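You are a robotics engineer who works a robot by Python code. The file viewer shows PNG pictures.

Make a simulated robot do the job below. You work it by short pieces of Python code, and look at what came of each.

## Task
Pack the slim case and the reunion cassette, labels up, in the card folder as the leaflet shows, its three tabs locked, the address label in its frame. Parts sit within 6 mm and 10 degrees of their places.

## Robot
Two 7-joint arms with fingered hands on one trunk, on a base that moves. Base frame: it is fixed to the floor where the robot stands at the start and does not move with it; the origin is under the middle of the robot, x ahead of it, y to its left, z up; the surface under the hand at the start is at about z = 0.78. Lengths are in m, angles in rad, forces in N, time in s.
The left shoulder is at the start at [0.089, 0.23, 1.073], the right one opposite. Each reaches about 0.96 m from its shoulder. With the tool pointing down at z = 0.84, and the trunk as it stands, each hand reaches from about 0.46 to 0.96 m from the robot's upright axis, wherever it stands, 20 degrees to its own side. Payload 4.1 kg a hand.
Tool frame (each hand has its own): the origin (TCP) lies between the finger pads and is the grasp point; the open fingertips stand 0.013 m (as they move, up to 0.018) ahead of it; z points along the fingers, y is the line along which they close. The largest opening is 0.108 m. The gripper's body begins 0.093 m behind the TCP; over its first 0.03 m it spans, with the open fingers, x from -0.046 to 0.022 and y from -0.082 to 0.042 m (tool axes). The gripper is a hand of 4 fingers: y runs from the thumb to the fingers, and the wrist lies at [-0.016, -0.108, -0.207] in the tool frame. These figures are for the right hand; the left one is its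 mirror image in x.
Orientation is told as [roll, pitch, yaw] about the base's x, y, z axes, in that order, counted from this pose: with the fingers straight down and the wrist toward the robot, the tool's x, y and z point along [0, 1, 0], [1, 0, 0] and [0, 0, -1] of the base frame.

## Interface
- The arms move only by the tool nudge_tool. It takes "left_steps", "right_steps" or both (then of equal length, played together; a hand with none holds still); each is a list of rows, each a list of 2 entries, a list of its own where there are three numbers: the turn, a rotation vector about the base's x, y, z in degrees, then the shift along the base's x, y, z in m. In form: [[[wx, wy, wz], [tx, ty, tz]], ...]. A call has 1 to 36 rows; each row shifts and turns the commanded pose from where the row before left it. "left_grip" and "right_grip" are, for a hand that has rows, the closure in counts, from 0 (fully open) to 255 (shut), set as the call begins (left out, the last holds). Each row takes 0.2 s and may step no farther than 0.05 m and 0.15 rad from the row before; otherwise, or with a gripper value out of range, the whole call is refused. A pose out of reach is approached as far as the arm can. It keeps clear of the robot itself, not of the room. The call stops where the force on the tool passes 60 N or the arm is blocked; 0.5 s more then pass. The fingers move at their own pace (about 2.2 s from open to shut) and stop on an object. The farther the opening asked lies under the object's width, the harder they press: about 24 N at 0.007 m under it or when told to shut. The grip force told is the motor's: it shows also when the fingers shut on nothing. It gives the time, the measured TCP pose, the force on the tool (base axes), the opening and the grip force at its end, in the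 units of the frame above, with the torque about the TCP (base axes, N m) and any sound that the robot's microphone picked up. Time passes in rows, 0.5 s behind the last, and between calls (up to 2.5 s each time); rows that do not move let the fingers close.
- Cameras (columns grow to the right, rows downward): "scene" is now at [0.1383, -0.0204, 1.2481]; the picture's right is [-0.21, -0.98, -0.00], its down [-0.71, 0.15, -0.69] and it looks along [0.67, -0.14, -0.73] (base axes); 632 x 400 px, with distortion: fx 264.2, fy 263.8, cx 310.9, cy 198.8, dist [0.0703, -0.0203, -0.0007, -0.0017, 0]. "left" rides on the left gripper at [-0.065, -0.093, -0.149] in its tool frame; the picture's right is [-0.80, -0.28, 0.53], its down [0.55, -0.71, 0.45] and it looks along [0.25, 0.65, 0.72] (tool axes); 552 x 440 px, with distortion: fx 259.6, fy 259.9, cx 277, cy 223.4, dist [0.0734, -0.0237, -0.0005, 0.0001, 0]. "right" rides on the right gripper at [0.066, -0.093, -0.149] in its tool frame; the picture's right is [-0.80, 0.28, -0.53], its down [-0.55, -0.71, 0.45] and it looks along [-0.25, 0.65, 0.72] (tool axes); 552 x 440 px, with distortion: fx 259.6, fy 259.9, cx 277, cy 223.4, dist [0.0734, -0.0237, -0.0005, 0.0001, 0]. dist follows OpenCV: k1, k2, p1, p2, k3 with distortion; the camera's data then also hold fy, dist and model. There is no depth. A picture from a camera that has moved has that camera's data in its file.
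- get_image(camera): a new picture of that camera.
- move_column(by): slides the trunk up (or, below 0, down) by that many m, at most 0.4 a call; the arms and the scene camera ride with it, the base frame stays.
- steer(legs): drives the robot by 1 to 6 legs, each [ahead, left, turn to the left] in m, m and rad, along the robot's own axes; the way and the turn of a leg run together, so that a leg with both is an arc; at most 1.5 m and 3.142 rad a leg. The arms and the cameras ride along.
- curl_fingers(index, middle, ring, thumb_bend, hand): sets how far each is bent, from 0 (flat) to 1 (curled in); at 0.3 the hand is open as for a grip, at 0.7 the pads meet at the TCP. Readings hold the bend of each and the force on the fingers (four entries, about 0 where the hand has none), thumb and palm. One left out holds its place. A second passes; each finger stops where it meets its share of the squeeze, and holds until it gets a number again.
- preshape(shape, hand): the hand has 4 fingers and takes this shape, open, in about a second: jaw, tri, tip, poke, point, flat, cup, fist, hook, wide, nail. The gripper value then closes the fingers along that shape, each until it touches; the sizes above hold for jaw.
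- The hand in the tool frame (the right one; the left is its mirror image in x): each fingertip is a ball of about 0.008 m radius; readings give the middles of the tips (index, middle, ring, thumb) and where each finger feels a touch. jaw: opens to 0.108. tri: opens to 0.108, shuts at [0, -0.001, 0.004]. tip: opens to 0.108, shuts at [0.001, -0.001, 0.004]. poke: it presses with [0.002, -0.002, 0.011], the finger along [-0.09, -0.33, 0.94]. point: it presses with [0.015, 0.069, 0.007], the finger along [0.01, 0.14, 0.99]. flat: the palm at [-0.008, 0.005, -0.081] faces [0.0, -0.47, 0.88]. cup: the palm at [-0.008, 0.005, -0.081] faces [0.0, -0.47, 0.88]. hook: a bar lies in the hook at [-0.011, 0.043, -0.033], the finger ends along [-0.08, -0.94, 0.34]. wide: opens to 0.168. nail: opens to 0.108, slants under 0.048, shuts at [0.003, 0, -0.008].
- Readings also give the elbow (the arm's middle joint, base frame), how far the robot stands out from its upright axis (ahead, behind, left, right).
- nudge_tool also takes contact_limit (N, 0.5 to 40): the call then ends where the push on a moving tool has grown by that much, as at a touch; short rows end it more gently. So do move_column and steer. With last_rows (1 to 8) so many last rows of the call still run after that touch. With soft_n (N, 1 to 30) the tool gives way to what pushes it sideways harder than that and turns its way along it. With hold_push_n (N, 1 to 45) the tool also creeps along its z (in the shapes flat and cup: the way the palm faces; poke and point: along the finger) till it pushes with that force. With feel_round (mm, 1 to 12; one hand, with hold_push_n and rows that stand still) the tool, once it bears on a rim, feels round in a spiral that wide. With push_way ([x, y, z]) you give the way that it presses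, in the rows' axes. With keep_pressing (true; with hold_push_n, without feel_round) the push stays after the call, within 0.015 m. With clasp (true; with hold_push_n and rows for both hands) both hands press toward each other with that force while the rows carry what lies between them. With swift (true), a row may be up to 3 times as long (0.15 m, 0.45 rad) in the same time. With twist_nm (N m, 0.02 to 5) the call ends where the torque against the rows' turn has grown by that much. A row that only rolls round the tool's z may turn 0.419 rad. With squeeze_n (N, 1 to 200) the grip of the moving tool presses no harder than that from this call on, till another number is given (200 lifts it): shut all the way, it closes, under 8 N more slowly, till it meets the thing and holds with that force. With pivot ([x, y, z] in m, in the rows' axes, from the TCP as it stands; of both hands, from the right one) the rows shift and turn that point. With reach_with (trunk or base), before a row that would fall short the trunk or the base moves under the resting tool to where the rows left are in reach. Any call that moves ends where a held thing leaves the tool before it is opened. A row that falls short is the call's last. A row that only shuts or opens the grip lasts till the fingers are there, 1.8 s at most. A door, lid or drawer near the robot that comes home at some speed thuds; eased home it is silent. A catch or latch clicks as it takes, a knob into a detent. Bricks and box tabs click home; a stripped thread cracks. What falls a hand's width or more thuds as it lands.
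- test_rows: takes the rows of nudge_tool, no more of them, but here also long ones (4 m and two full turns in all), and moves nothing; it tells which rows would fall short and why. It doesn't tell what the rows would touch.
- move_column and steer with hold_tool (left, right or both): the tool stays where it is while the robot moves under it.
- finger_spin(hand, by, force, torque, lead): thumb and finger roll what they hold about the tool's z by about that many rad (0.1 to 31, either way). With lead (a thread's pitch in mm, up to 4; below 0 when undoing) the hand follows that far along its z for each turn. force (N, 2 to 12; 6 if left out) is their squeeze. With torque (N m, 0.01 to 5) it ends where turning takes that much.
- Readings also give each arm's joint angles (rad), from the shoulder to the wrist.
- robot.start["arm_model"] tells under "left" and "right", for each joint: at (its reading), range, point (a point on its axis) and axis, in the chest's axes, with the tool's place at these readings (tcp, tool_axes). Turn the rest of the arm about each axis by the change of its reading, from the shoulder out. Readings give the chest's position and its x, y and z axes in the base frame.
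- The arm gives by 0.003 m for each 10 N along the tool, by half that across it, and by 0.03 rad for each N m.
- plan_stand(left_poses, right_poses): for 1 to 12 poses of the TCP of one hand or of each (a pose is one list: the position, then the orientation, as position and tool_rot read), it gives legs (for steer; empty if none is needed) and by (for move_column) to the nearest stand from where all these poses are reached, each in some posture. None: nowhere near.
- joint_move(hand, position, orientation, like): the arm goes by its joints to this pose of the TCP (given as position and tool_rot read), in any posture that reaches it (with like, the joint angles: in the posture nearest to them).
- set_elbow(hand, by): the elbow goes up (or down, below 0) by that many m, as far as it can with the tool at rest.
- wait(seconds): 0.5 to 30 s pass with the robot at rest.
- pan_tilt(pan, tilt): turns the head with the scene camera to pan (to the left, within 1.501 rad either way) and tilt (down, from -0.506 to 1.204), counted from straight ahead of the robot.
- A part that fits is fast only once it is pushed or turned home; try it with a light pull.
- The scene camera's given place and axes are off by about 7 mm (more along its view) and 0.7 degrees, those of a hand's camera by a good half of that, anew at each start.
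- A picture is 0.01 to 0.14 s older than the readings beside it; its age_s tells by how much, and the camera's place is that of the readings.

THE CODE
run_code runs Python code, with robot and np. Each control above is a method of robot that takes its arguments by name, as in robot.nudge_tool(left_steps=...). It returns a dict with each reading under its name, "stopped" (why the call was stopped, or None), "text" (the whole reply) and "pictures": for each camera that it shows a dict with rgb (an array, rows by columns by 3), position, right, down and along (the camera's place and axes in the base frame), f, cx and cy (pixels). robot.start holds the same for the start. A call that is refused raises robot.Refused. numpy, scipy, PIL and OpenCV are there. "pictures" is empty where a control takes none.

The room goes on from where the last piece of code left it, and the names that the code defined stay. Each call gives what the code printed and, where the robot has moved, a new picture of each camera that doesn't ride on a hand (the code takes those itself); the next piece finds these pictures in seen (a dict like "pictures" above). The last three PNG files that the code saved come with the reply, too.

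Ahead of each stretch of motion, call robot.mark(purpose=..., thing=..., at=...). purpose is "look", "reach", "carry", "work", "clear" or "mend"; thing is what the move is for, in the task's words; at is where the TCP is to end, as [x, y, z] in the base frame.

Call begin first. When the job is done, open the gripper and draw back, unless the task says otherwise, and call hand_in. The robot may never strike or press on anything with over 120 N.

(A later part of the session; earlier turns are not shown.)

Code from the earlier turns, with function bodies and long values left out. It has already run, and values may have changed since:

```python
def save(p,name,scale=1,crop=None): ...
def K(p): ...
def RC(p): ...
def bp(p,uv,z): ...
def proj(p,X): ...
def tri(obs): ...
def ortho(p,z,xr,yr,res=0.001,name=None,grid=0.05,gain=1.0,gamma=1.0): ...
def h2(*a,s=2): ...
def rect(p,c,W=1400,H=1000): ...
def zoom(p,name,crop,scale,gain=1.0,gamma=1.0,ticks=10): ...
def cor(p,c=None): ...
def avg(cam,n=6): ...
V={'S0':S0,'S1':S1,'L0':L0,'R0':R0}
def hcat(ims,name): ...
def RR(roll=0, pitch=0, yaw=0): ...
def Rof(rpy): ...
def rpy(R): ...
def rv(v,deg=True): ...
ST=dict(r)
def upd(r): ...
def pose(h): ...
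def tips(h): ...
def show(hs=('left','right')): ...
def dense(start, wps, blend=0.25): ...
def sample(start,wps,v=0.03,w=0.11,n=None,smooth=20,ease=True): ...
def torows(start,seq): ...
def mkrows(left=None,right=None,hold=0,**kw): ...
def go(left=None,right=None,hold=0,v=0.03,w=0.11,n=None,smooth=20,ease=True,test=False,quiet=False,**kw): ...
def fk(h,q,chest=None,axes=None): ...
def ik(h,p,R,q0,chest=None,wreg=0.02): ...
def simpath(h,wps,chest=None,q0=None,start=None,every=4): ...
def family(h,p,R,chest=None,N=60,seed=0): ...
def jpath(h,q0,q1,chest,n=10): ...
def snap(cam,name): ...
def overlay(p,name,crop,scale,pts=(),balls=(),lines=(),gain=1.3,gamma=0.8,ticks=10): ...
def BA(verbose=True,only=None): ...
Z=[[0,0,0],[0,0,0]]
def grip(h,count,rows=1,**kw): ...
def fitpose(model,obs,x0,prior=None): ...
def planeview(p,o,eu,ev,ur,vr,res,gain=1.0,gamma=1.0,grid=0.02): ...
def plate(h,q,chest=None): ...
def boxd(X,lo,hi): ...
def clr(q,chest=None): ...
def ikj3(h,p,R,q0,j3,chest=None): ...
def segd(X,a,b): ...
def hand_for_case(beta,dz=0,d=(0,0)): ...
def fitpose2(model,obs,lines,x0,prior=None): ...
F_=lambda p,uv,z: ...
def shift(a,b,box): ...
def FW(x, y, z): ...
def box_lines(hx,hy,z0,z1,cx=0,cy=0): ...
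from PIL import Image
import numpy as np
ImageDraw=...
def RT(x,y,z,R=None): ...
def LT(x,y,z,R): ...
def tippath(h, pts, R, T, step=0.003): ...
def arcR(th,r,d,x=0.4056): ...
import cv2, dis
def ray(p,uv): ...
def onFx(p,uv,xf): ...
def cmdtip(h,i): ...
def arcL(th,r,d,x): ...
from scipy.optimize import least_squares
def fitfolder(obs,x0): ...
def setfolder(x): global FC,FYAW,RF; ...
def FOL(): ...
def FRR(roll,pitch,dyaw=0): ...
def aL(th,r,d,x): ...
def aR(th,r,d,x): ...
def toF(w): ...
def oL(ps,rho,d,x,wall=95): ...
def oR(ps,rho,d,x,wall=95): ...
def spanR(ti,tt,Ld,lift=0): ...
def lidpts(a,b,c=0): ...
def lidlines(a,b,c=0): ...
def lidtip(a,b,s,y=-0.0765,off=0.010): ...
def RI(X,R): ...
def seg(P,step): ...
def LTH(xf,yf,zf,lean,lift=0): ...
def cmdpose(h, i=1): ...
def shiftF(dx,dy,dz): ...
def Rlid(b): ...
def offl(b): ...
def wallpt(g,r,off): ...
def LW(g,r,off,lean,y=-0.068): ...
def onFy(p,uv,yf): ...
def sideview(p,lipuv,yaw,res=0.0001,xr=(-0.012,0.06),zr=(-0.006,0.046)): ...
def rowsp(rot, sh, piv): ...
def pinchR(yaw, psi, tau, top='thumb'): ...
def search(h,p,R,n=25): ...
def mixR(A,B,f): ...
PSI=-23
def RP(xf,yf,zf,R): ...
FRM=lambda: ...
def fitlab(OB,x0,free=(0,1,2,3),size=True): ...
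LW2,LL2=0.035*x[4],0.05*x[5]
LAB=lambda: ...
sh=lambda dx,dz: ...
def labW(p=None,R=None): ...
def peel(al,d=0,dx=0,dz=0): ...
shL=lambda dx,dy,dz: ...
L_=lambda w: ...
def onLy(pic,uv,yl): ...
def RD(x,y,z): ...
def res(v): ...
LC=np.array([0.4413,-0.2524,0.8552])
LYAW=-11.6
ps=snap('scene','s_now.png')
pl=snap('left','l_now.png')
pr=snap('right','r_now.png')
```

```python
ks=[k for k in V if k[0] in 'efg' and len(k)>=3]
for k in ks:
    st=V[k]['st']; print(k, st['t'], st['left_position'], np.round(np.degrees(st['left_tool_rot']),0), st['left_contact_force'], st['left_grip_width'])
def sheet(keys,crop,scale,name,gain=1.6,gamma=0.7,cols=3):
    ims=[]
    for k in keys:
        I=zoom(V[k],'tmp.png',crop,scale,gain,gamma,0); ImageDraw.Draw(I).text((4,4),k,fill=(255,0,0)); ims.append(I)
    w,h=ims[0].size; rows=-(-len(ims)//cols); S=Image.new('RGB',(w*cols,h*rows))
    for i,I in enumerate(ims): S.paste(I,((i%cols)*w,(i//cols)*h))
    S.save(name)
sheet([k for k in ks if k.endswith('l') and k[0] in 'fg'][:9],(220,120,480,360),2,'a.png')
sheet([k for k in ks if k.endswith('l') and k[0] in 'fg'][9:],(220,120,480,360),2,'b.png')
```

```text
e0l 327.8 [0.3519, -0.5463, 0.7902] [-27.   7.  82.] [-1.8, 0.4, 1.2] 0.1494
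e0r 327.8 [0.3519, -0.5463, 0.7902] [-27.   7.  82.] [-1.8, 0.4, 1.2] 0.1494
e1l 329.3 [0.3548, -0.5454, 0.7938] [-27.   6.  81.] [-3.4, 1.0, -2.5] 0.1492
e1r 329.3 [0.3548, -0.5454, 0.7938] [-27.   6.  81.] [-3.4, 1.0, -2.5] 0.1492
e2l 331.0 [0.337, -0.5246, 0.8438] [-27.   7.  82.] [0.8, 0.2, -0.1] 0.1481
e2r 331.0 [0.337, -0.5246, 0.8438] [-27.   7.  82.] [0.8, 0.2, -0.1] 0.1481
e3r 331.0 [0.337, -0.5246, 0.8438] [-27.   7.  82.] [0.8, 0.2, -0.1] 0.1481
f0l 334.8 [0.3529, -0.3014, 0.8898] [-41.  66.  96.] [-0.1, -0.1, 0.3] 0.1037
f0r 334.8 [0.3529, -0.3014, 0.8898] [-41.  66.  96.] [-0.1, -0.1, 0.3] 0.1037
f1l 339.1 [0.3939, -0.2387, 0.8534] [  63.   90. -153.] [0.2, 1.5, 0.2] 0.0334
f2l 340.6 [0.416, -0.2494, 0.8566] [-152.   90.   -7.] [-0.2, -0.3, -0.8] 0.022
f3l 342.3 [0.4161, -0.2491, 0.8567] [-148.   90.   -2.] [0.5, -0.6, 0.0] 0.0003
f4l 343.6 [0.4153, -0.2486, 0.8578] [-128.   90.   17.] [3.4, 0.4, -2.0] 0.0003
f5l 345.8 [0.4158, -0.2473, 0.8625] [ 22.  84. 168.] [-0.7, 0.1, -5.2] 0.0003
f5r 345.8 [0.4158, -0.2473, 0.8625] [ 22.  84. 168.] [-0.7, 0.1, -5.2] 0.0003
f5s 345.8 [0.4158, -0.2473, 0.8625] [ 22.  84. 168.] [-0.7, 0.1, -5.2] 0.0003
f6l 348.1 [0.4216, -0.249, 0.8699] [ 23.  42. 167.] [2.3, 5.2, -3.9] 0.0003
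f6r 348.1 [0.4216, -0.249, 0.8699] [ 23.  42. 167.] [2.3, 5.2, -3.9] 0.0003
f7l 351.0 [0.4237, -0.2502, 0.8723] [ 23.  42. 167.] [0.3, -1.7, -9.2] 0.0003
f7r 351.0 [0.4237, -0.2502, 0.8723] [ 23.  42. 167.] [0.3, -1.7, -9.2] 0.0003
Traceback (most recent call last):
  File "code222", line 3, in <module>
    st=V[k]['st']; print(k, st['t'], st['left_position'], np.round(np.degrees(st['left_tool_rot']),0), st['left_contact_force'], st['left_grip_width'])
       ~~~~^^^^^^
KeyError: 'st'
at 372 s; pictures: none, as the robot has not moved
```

```python
for k in ks:
    st=V[k].get('st')
    if st and k[0] in 'fg' and k.endswith('l'): print(k, st['t'], st['left_position'], np.round(np.degrees(st['left_tool_rot']),0), st['left_contact_force'], st['left_grip_width'], st['left_finger forces'])
def sheet(keys,crop,scale,name,gain=1.6,gamma=0.7,cols=3):
    ims=[]
    for k in keys:
        I=zoom(V[k],'tmp.png',crop,scale,gain,gamma,0); ImageDraw.Draw(I).text((4,4),k,fill=(255,0,0)); ims.append(I)
    w,h=ims[0].size; rows=-(-len(ims)//cols); S=Image.new('RGB',(w*cols,h*rows))
    for i,I in enumerate(ims): S.paste(I,((i%cols)*w,(i//cols)*h))
    S.save(name)
kk=[k for k in ks if k.endswith('l') and k[0] in 'fg']
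sheet(kk[:9],(220,120,480,360),2,'a.png')
sheet(kk[9:],(220,120,480,360),2,'b.png')
kr=[k for k in ks if k.endswith('r') and k[0] in 'fg']
sheet(kr,(120,40,380,280),2,'c.png',cols=4)
```

```text
f0l 334.8 [0.3529, -0.3014, 0.8898] [-41.  66.  96.] [-0.1, -0.1, 0.3] 0.1037 [0.0, 0.0, 0.0, 0.1, 0.0, 0.0]
f1l 339.1 [0.3939, -0.2387, 0.8534] [  63.   90. -153.] [0.2, 1.5, 0.2] 0.0334 [0.0, 0.0, 0.0, 0.1, 0.0, 0.1]
f2l 340.6 [0.416, -0.2494, 0.8566] [-152.   90.   -7.] [-0.2, -0.3, -0.8] 0.022 [0.0, 0.0, 0.0, 0.0, 0.0, 0.0]
f3l 342.3 [0.4161, -0.2491, 0.8567] [-148.   90.   -2.] [0.5, -0.6, 0.0] 0.0003 [4.4, 3.4, 0.5, 0.1, 8.8, 0.0]
f4l 343.6 [0.4153, -0.2486, 0.8578] [-128.   90.   17.] [3.4, 0.4, -2.0] 0.0003 [5.9, 4.0, 0.2, 0.0, 8.4, 0.0]
f5l 345.8 [0.4158, -0.2473, 0.8625] [ 22.  84. 168.] [-0.7, 0.1, -5.2] 0.0003 [12.8, 6.9, 0.4, 0.0, 14.4, 0.1]
f6l 348.1 [0.4216, -0.249, 0.8699] [ 23.  42. 167.] [2.3, 5.2, -3.9] 0.0003 [8.9, 6.8, 0.1, 0.0, 14.6, 0.0]
f7l 351.0 [0.4237, -0.2502, 0.8723] [ 23.  42. 167.] [0.3, -1.7, -9.2] 0.0003 [11.5, 6.5, 0.0, 0.0, 12.9, 0.0]
f8l 352.5 [0.4235, -0.2485, 0.8725] [ 23.  42. 167.] [-0.3, -1.6, -10.5] 0.0003 [10.8, 6.9, 0.0, 0.0, 12.7, 0.1]
f9l 355.0 [0.4289, -0.2508, 0.8763] [ 23.  27. 168.] [-5.8, -0.2, -5.6] 0.0004 [13.0, 7.8, 0.0, 0.1, 12.2, 0.0]
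g0l 358.5 [0.4245, -0.2504, 0.8719] [ 23.  27. 168.] [-3.7, -3.4, -4.9] 0.0003 [13.3, 6.3, 0.0, 0.1, 15.6, 0.0]
g1l 362.3 [0.4228, -0.2493, 0.8755] [ 23.  27. 168.] [-2.8, 0.2, -1.9] 0.0003 [16.2, 8.2, 0.0, 0.0, 19.8, 0.0]
g2l 366.1 [0.4164, -0.2467, 0.8564] [  86.   90. -128.] [0.1, 0.3, -0.3] 0.0091 [0.1, 0.0, 0.0, 0.1, 0.1, 0.1]
g3l 370.1 [0.4078, -0.2466, 0.8563] [  47.   90. -167.] [9.7, -3.3, 0.2] 0.0 [15.0, 6.8, 0.0, 0.1, 16.1, 0.0]
g4l 372.1 [0.4065, -0.2457, 0.8548] [  35.   90. -180.] [7.0, -2.2, 0.2] 0.0 [15.3, 7.1, 0.0, 0.0, 16.6, 0.0]
at 372 s; pictures: a.png, b.png, tmp.png
```

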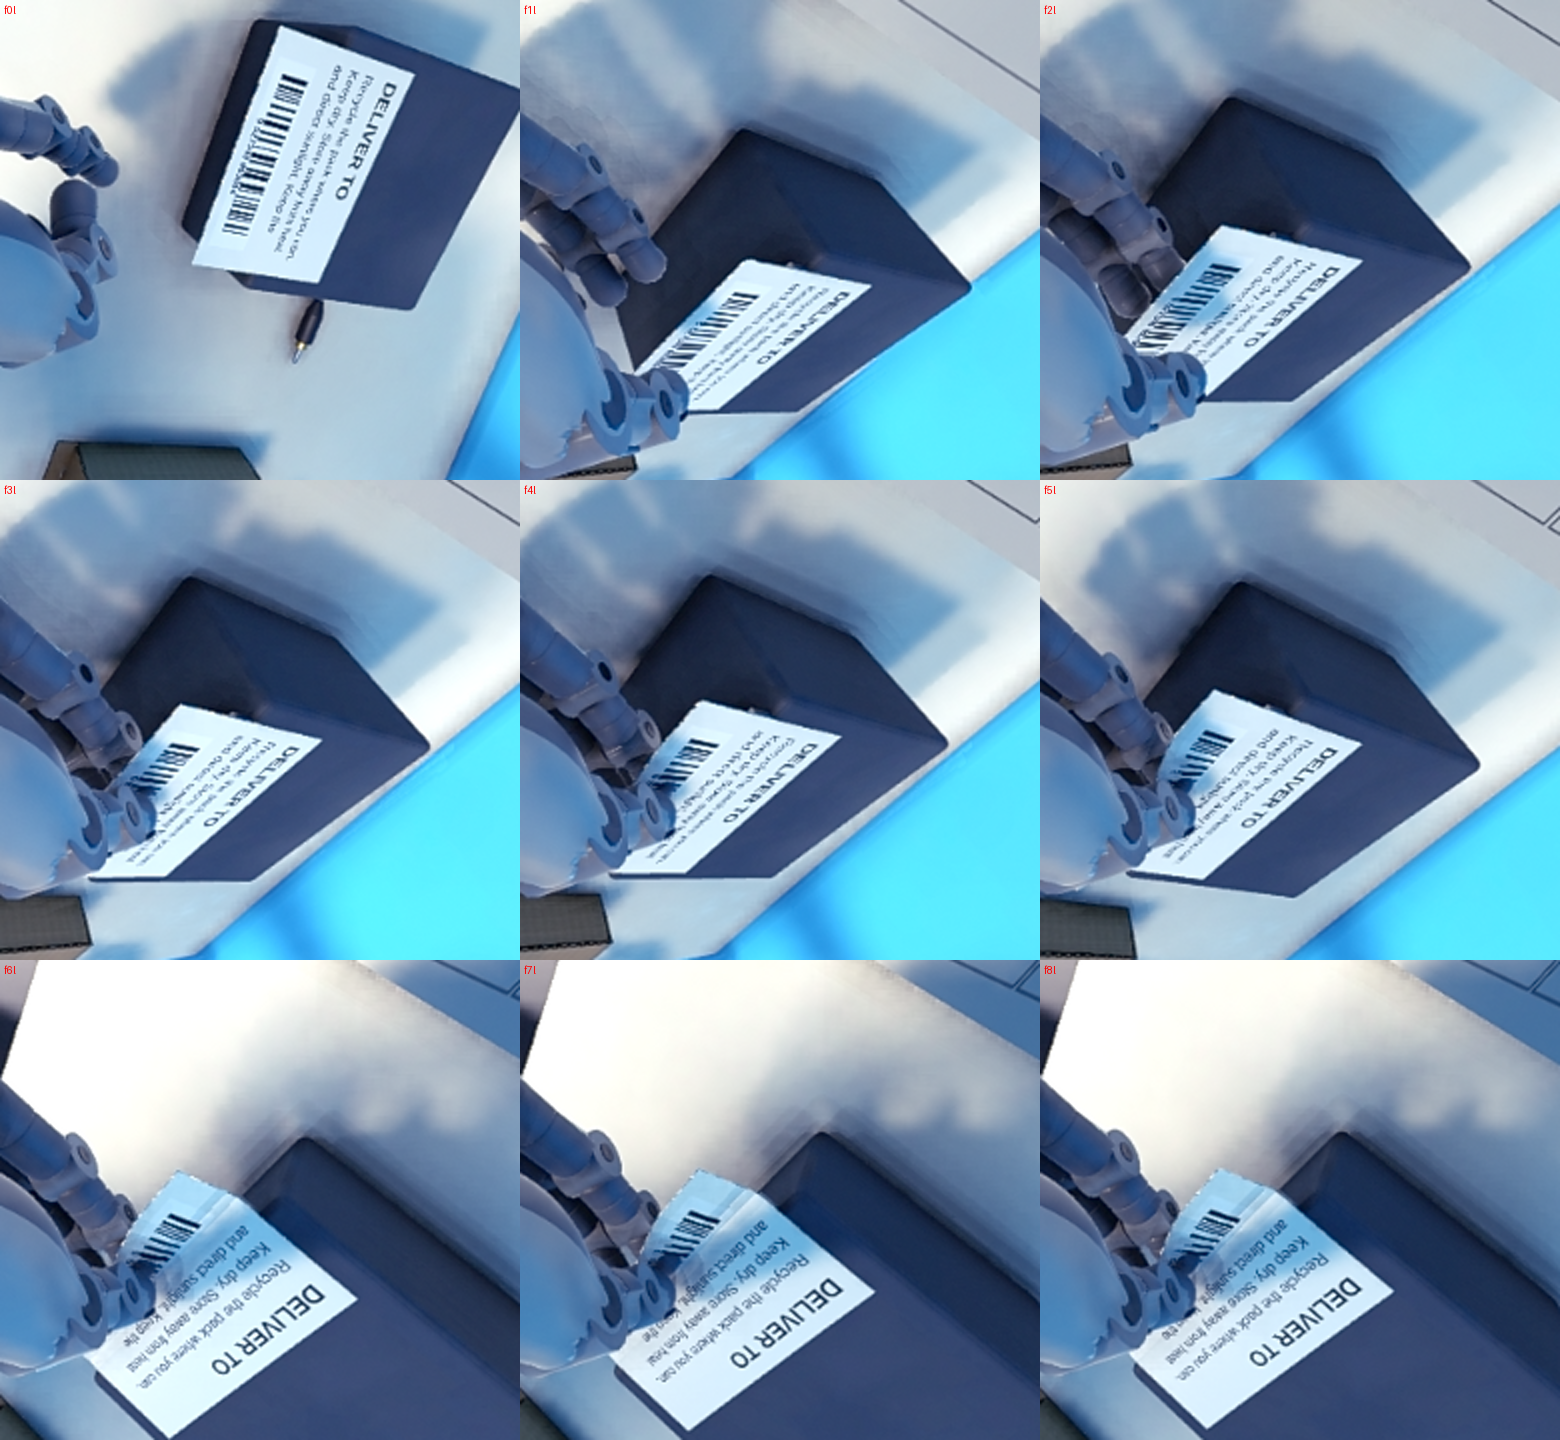

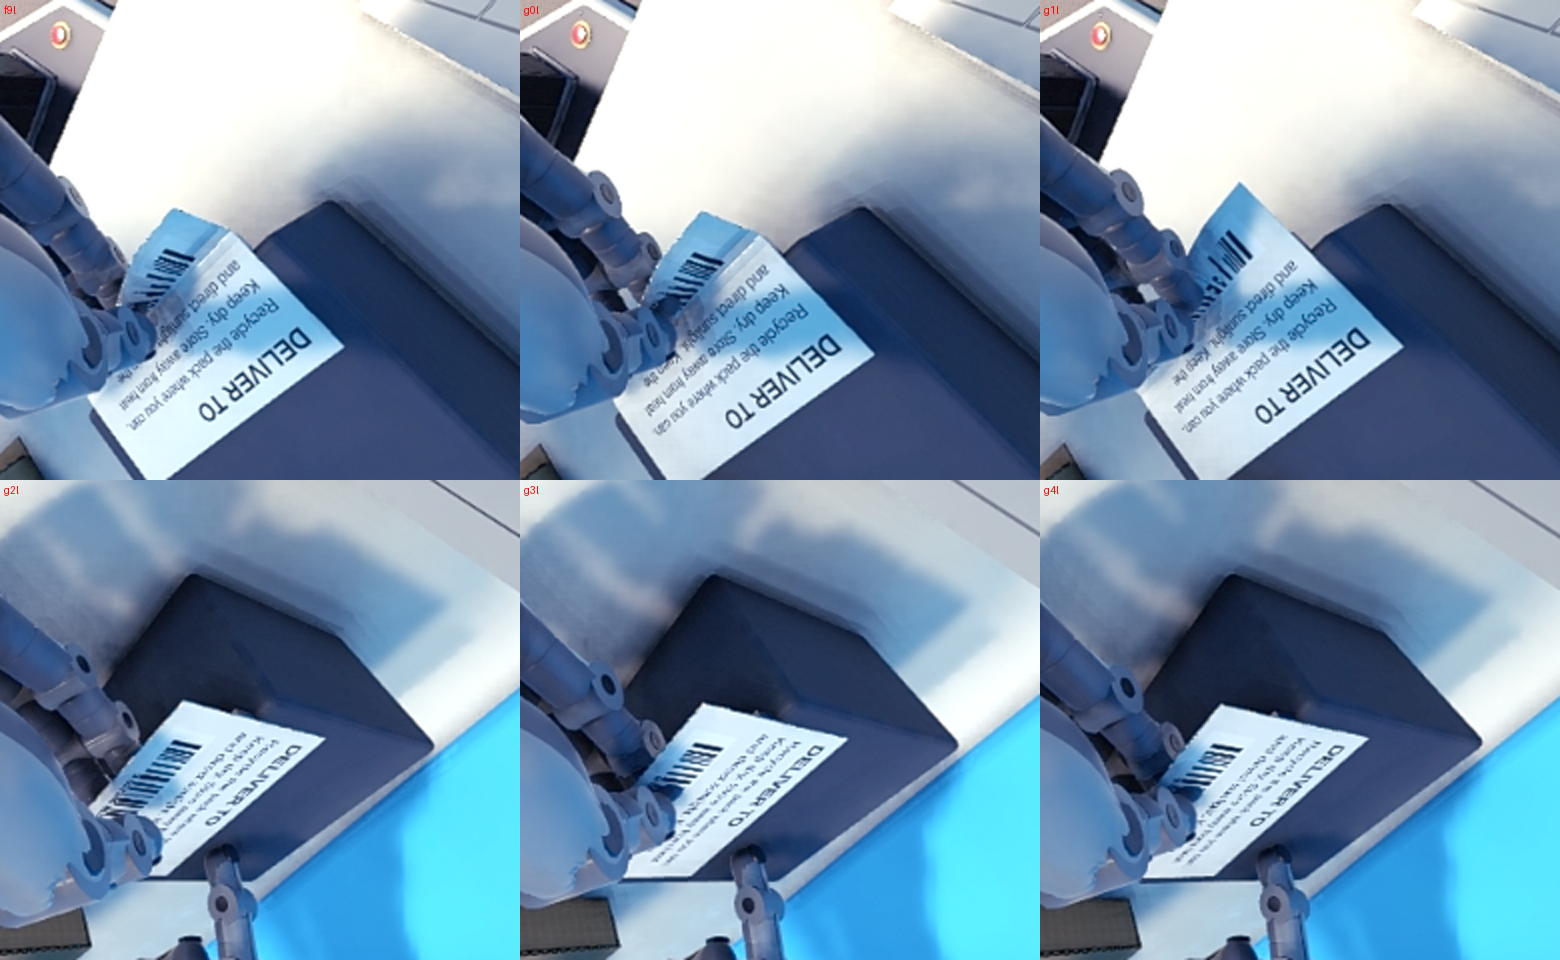

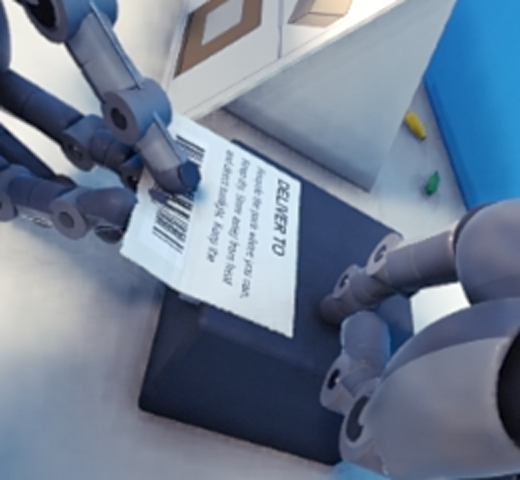

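View c.png

```text
The path c.png is not an absolute path, it should start with `/`. Maybe you meant /c.png?
```

```python
import os; print(os.getcwd())
def sheet(keys,crop,scale,name,gain=1.6,gamma=0.7,cols=3):
    ims=[]
    for k in keys:
        im=V[k]['rgb'][crop[1]:crop[3],crop[0]:crop[2]].astype(np.float32)
        im=255*np.clip(im*gain/255,0,1)**gamma
        im=cv2.resize(im,None,fx=scale,fy=scale,interpolation=cv2.INTER_CUBIC)
        I=Image.fromarray(np.clip(im,0,255).astype(np.uint8)); ImageDraw.Draw(I).text((4,4),k,fill=(255,0,0)); ims.append(I)
    w,h=ims[0].size; rows=-(-len(ims)//cols); S=Image.new('RGB',(w*cols,h*rows))
    for i,I in enumerate(ims): S.paste(I,((i%cols)*w,(i//cols)*h))
    S.save(name)
sheet(['f5r','f6r','f7r','f9r'],(0,0,552,440),1.4,'a.png',1.3,0.8,2)
sheet(['g0r','g1r','g2r','g3r'],(150,50,330,260),4,'b.png',1.2,0.8,2)
```

```text
/workdir/runs/start0
at 372 s; pictures: a.png, b.png
```

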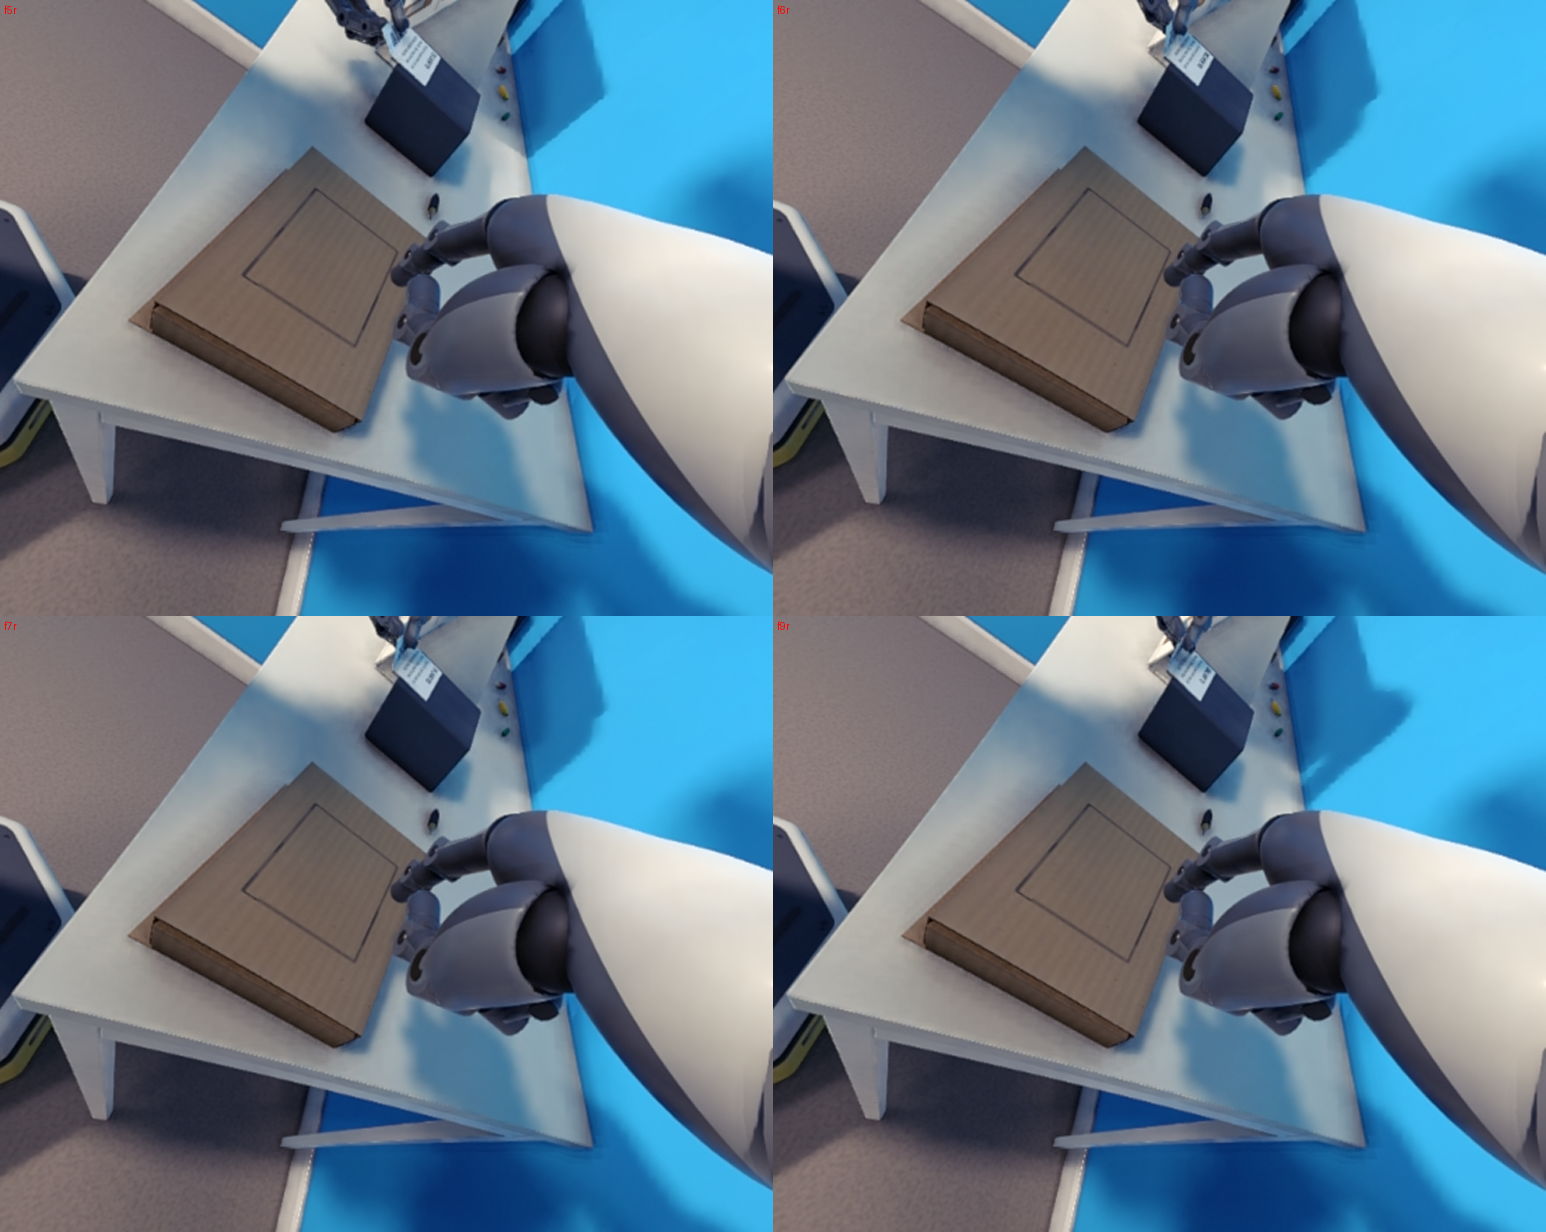

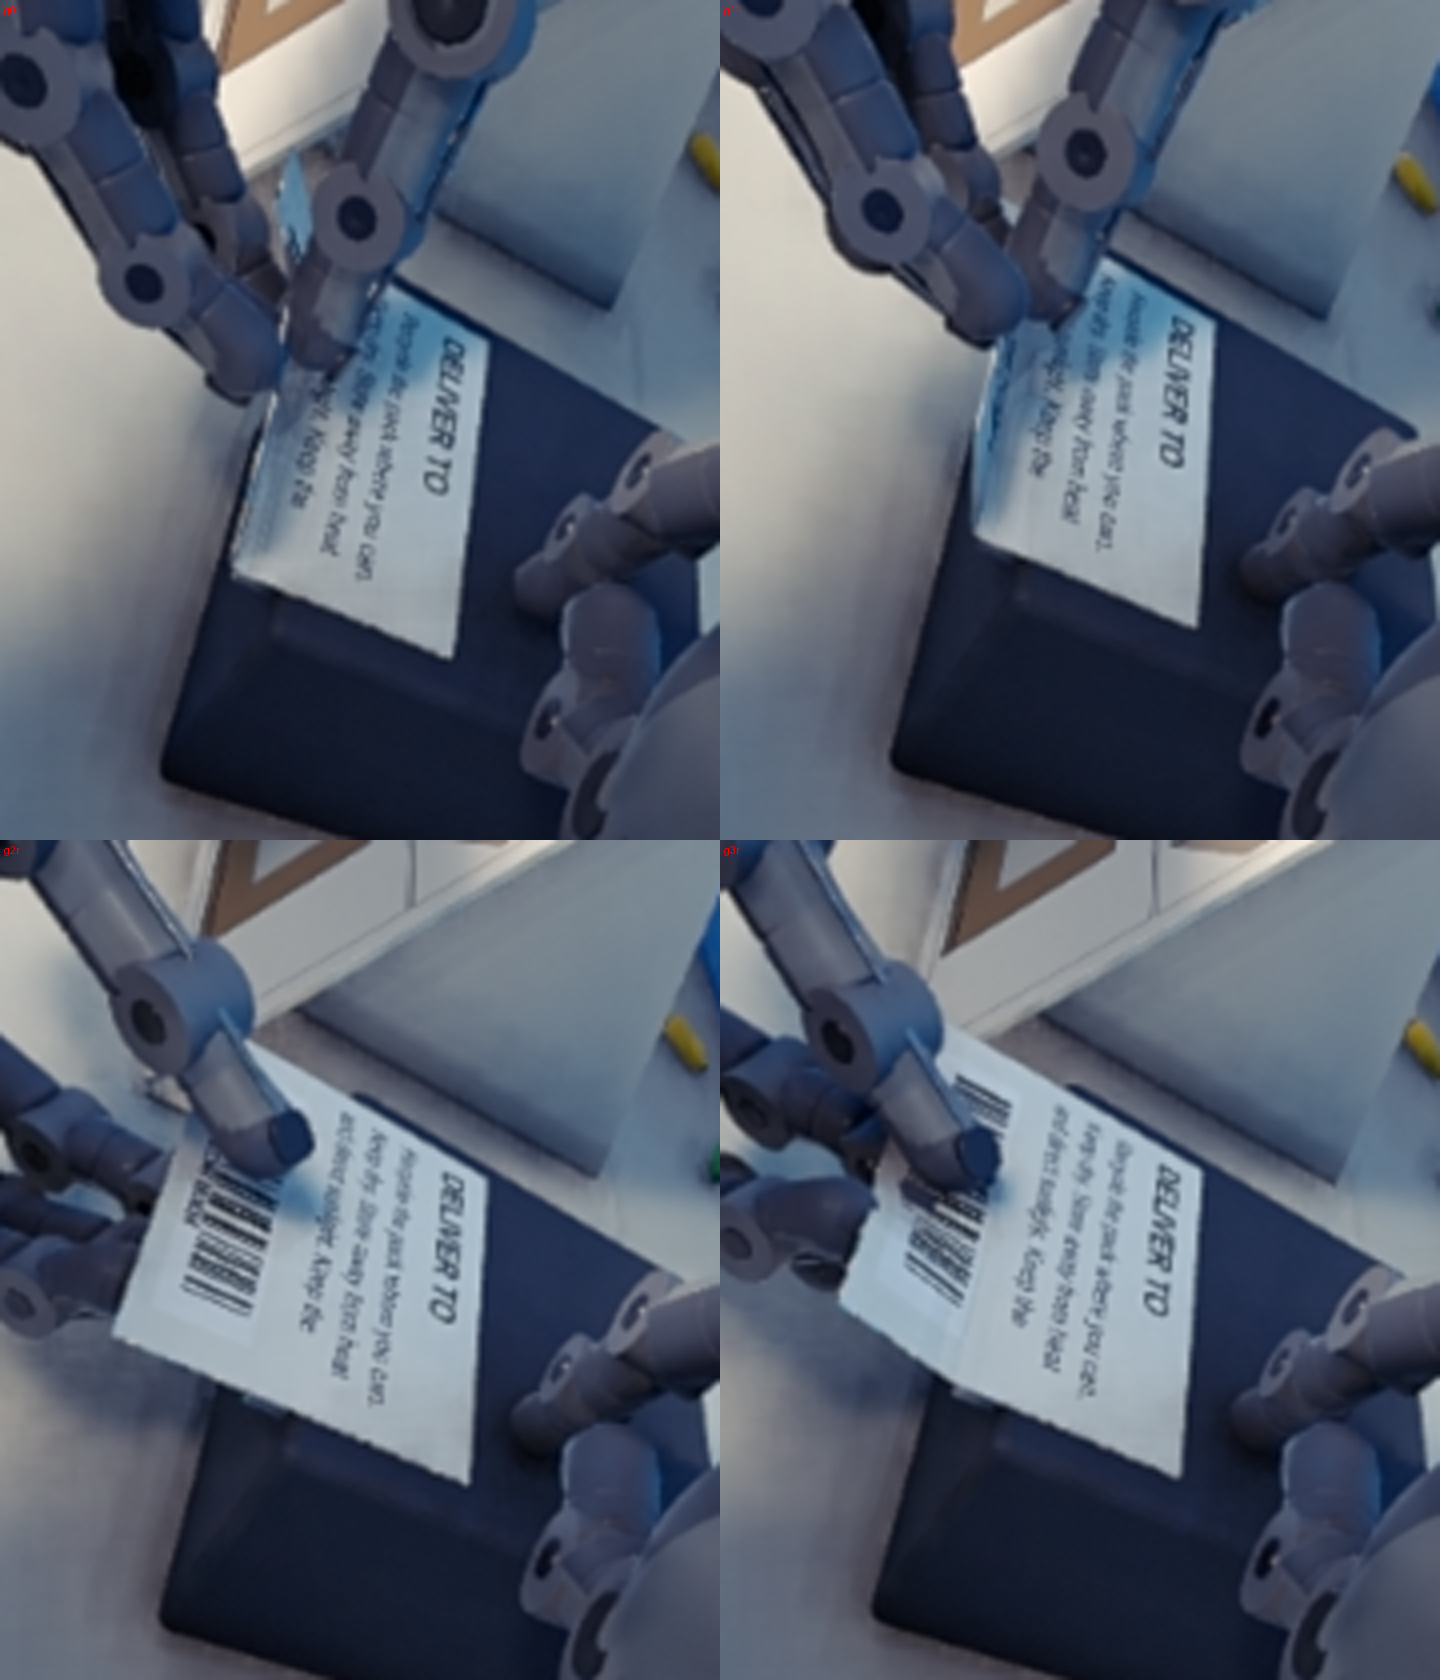

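```python
zoom(V['S0'],'a.png',(0,0,632,400),2.4,1.0,1.0,50)
zoom(V['S1'],'b.png',(0,0,632,400),2.4,1.0,1.0,50)
zoom(V['f1l'],'c.png',(250,160,470,340),6,4.0,0.8,10)
```

```text
at 372 s; pictures: a.png, b.png, c.png
```

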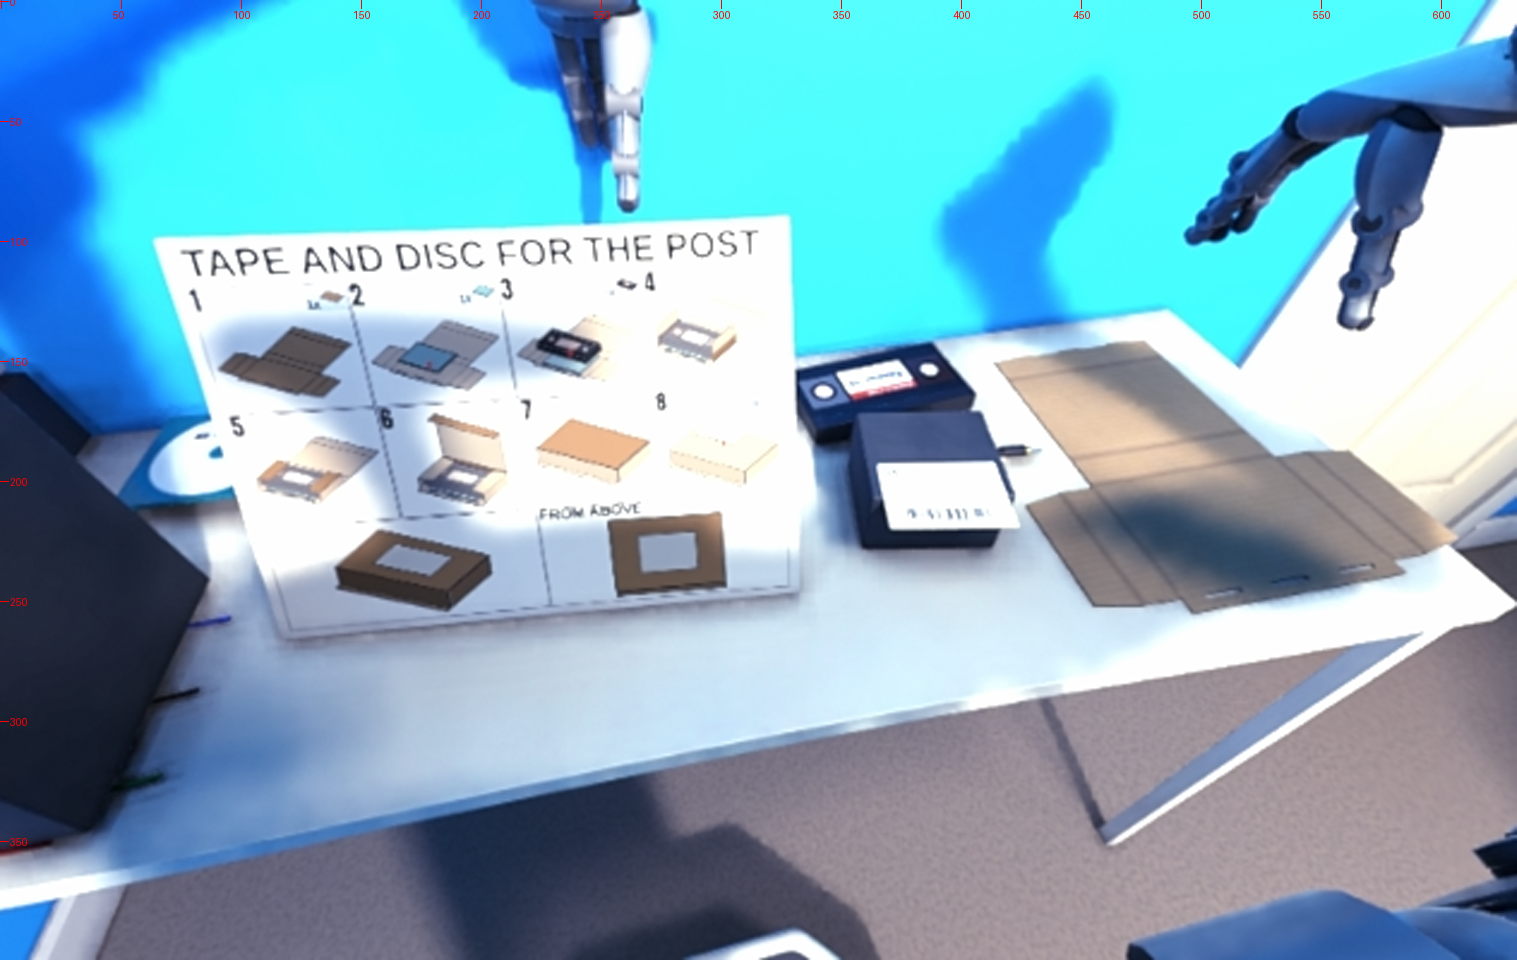

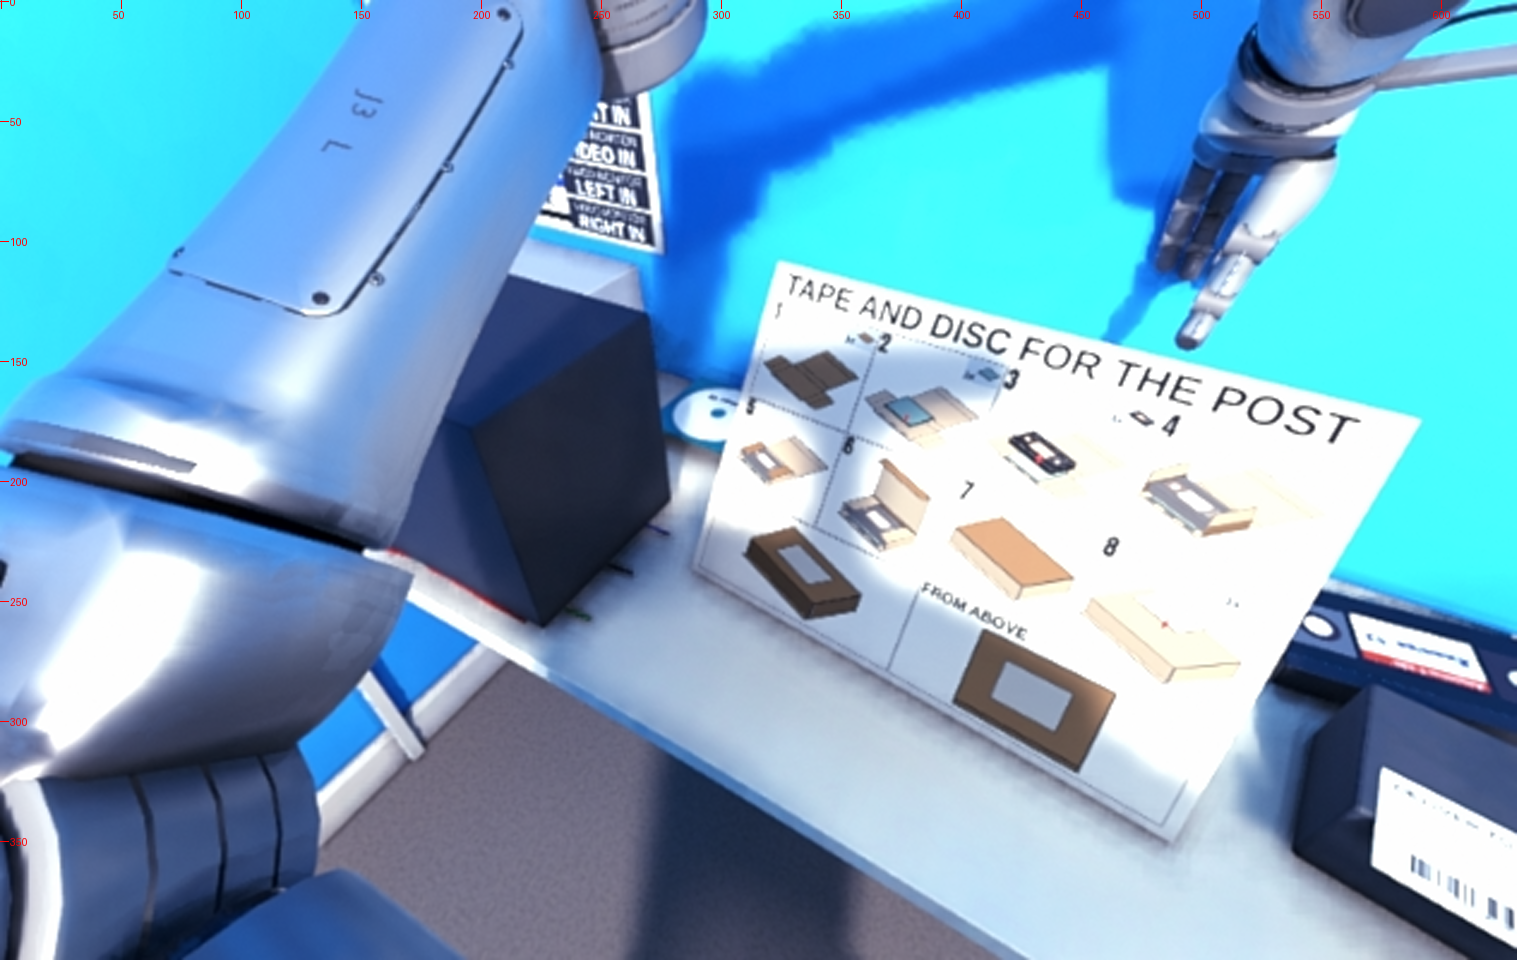

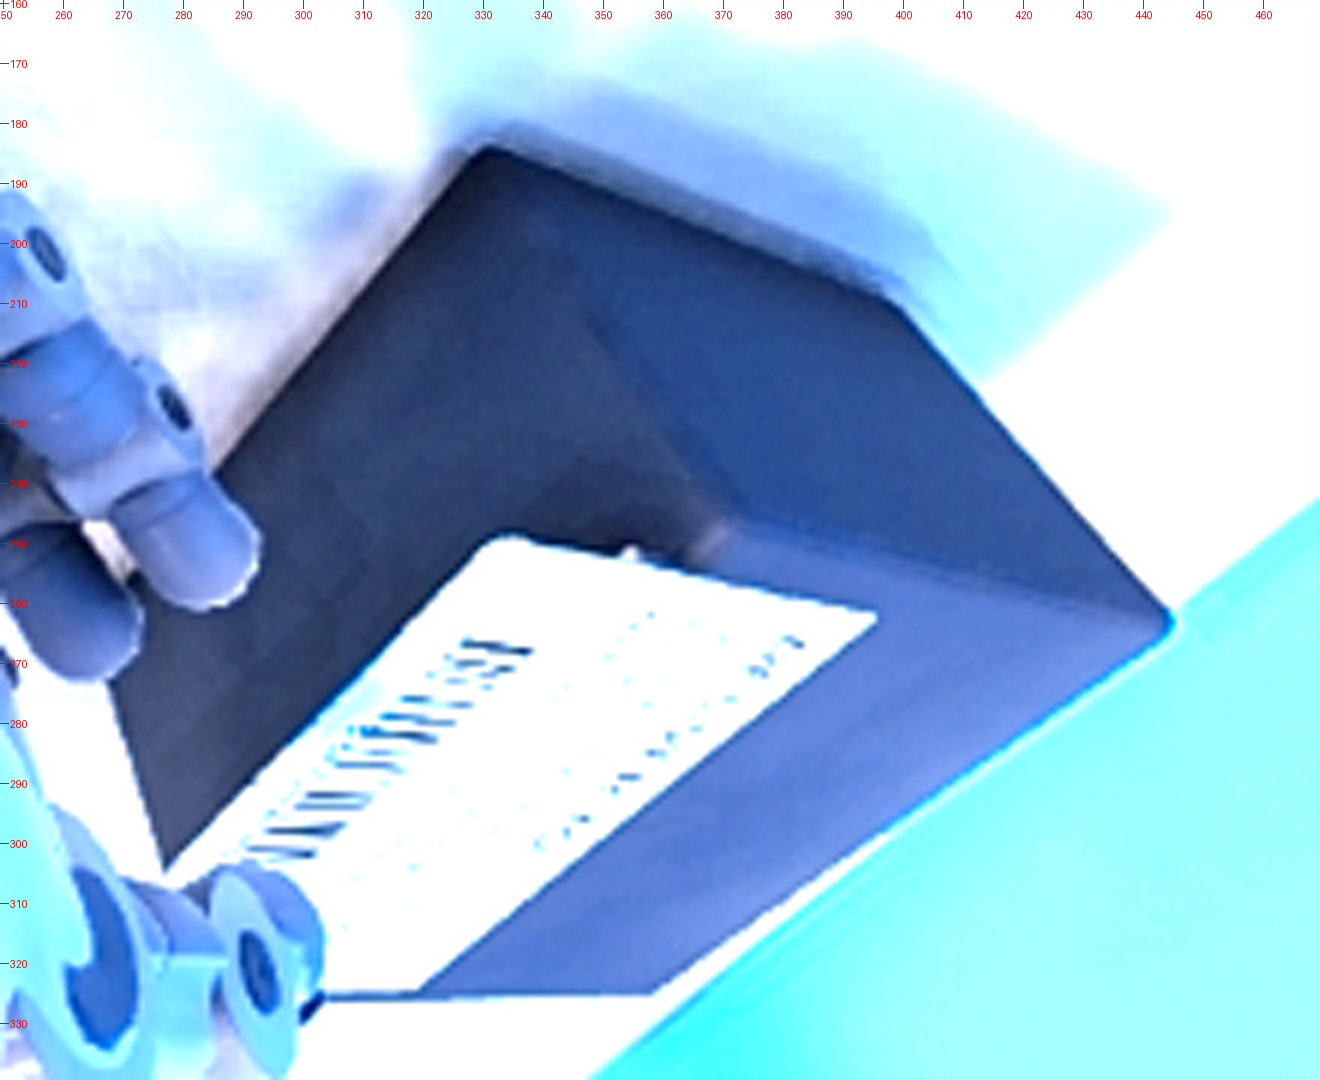

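```python
print(LC,LYAW,LW2,LL2,PSI)
OB=[('l_now.png',(384,249),(1,1)),('l_now.png',(310,231.3),(-1,1)),('l_now.png',(306.3,317.6),(1,-1)),('r_now.png',(265.7,208.5),(1,-1)),('r_now.png',(270,130.5),(1,1))]
def fit2(OB,x0):
    def res(x):
        R=rv([0,0,x[3]]); e=[]
        for k,u,f in OB: e+=list(proj(V[k],x[:3]+R@np.array([f[0]*LW2,f[1]*LL2,0]))[0]-np.array(u))
        return np.array(e)
    o=least_squares(res,x0,x_scale=[1e-3,1e-3,1e-3,1]); print(o.x.round(4),o.fun.round(1)); return o.x
x=fit2(OB,np.r_[LC,LYAW]); xl=fit2(OB[:3],np.r_[LC,LYAW])
for k in ['f3l','f6l','f8l','f9l','g0l','g1l','g4l']:
    st=V[k]['st']; 
    R=Rof(st['left_tool_rot']); P=np.array(st['left_position'])
    print(k, {kk:st[kk] for kk in st if kk.startswith('left_touch')})
print([k for k in ST if k.startswith('left')])
```

```text
[ 0.4413 -0.2524  0.8552] -11.6 0.03510982980309025 0.049587119674201534 -23
[  0.432   -0.2523   0.8559 -10.0889] [-0.2 -0.4  0.3  0.9 -0.  -0.6 -0.2 -0.7 -0.1  0.5]
[  0.4309  -0.2512   0.8567 -10.1869] [ 0.2 -0.5  0.1  0.5 -0.4 -0.2]
f3l {'left_touch': [[-0.0083, 0.0017, 0.0041], [0.0092, 0.0021, 0.0039], [0.021, 0.0017, 0.0], [-0.0022, 0.0015, 0.0027]]}
f6l {'left_touch': [[-0.0079, 0.0021, 0.0041], [0.0105, 0.0017, 0.0038], None, [-0.0019, 0.0008, 0.0025]]}
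f8l {'left_touch': [[-0.0092, 0.0029, 0.004], [0.0095, 0.0014, 0.0039], None, [-0.0008, 0.0006, 0.0006]]}
f9l {'left_touch': [[-0.0034, 0.0033, 0.0054], [0.0059, 0.0041, 0.0078], None, [-0.0021, -0.0002, 0.0011]]}
g0l {'left_touch': [[-0.0097, 0.0022, 0.0031], [0.0089, 0.0001, 0.0035], None, [-0.0009, 0.0, 0.0028]]}
g1l {'left_touch': [[-0.0095, 0.0033, 0.0048], [0.01, 0.0029, 0.0043], None, [-0.0015, 0.0022, 0.0017]]}
g4l {'left_touch': [[-0.0092, -0.0003, 0.005], [0.0111, 0.0003, 0.0042], None, [-0.003, 0.0002, 0.0019]]}
['left_position', 'left_tool_rot', 'left_contact_force', 'left_moment', 'left_grip_width', 'left_finger_force', 'left_shape', 'left_bend', 'left_finger forces', 'left_fingertips', 'left_joint angles', 'left_elbow', "left joints allow a turn about the tool's z of", 'left_mean force', 'left_touch', 'left_still pressing with']
at 372 s; pictures: none, as the robot has not moved
```

```python
LC=np.array([0.4322,-0.2520,0.8554]); LYAW=-10.3; RL_=rv([0,0,LYAW]); PIV=LC+RL_@np.array([-0.0118,0,0])
print('tips',L_(tips('left')), 'cmd',L_(cmdpose('left')[0]),'meas',L_(pose('left')[0]))
Rg=pinchR(LYAW,PSI,0)
pg=LC+RL_@np.array([-0.0265,-0.0315,0.0008])
pc,Rc=cmdpose('left')
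robot.mark(purpose='mend',thing='address label: pinch its right corner',at=pg.tolist())
# relieve first while the fingers begin to open
r=upd(robot.nudge_tool(left_steps=[shL(0.0015,0,0.0005),Z,Z],left_grip=212)); show('left'); 
print('tips',L_(tips('left')), 'cmd',L_(cmdpose('left')[0]),'meas',L_(pose('left')[0]), 'goal',L_(pg))
print(ST['right_contact_force'],ST.get('right_still pressing with'))
```

```text
tips [[-0.0058  0.0076 -0.0057]
 [-0.0151 -0.01   -0.0059]
 [-0.0259 -0.0225 -0.0004]
 [-0.012   0.003   0.0051]] cmd [-0.0175  0.002   0.001 ] meas [-0.0146  0.0016 -0.0006]
t 373.2 stopped None base [-0.1064, -0.5287, -0.007] chest [-0.1056, -0.5286, 1.1921]
left pos [0.4067, -0.2462, 0.8571] rpy [145.9  89.8 -68.6] F [3.6, -2.0, 1.2] M [-0.02, 0.0, 0.06] w 0.0176 gf 0.0 jaw
   elbow [0.0464, 0.0829, 1.134] q [0.284, 1.445, -0.82, 2.136, -2.532, 0.309, 0.651] ff [0.0, 1.0, 0.1, 0.0, 0.1, 0.1]
   tips [[0.4155, -0.2403, 0.839], [0.4049, -0.258, 0.8416], [0.3915, -0.2688, 0.8463], [0.4086, -0.2473, 0.8726]]
  >> left_mean force: [2.02, -1.63, -0.13]
  >> left_touch: [-, [0.0125, 0.0094, 0.0037], -, -]
  >> right_mean force: [-4.77, 2.64, 18.87]
  >> right_still pressing with: 20
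  >> right_touch: [[0.0154, 0.073, 0.0045], -, -, -]
  >> left joints allow a turn about the tool's z of: [0.524, -0.175]
tips [[-0.0067  0.0085 -0.0164]
 [-0.014  -0.0108 -0.0138]
 [-0.0252 -0.0238 -0.0091]
 [-0.0123  0.0004  0.0172]] cmd [-0.0161  0.0022  0.0013] meas [-0.0143  0.0011  0.0017] goal [-0.0147 -0.0315  0.0008]
[-4.1, 2.5, 17.3] 20
at 373 s; pictures: scene
```

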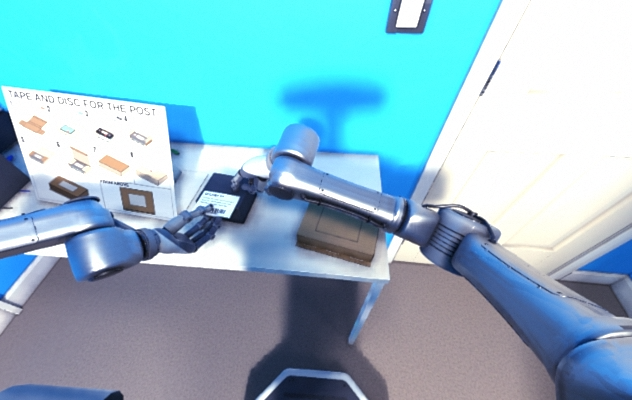

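```python
pl=snap('left','h0l'); pr=snap('right','h0r')
zoom(pr,'a.png',(140,70,300,240),6,1.4,0.8,10)
zoom(pl,'b.png',(230,190,400,340),6,1.6,0.8,10)
```

```text
at 373 s; pictures: a.png, b.png
```

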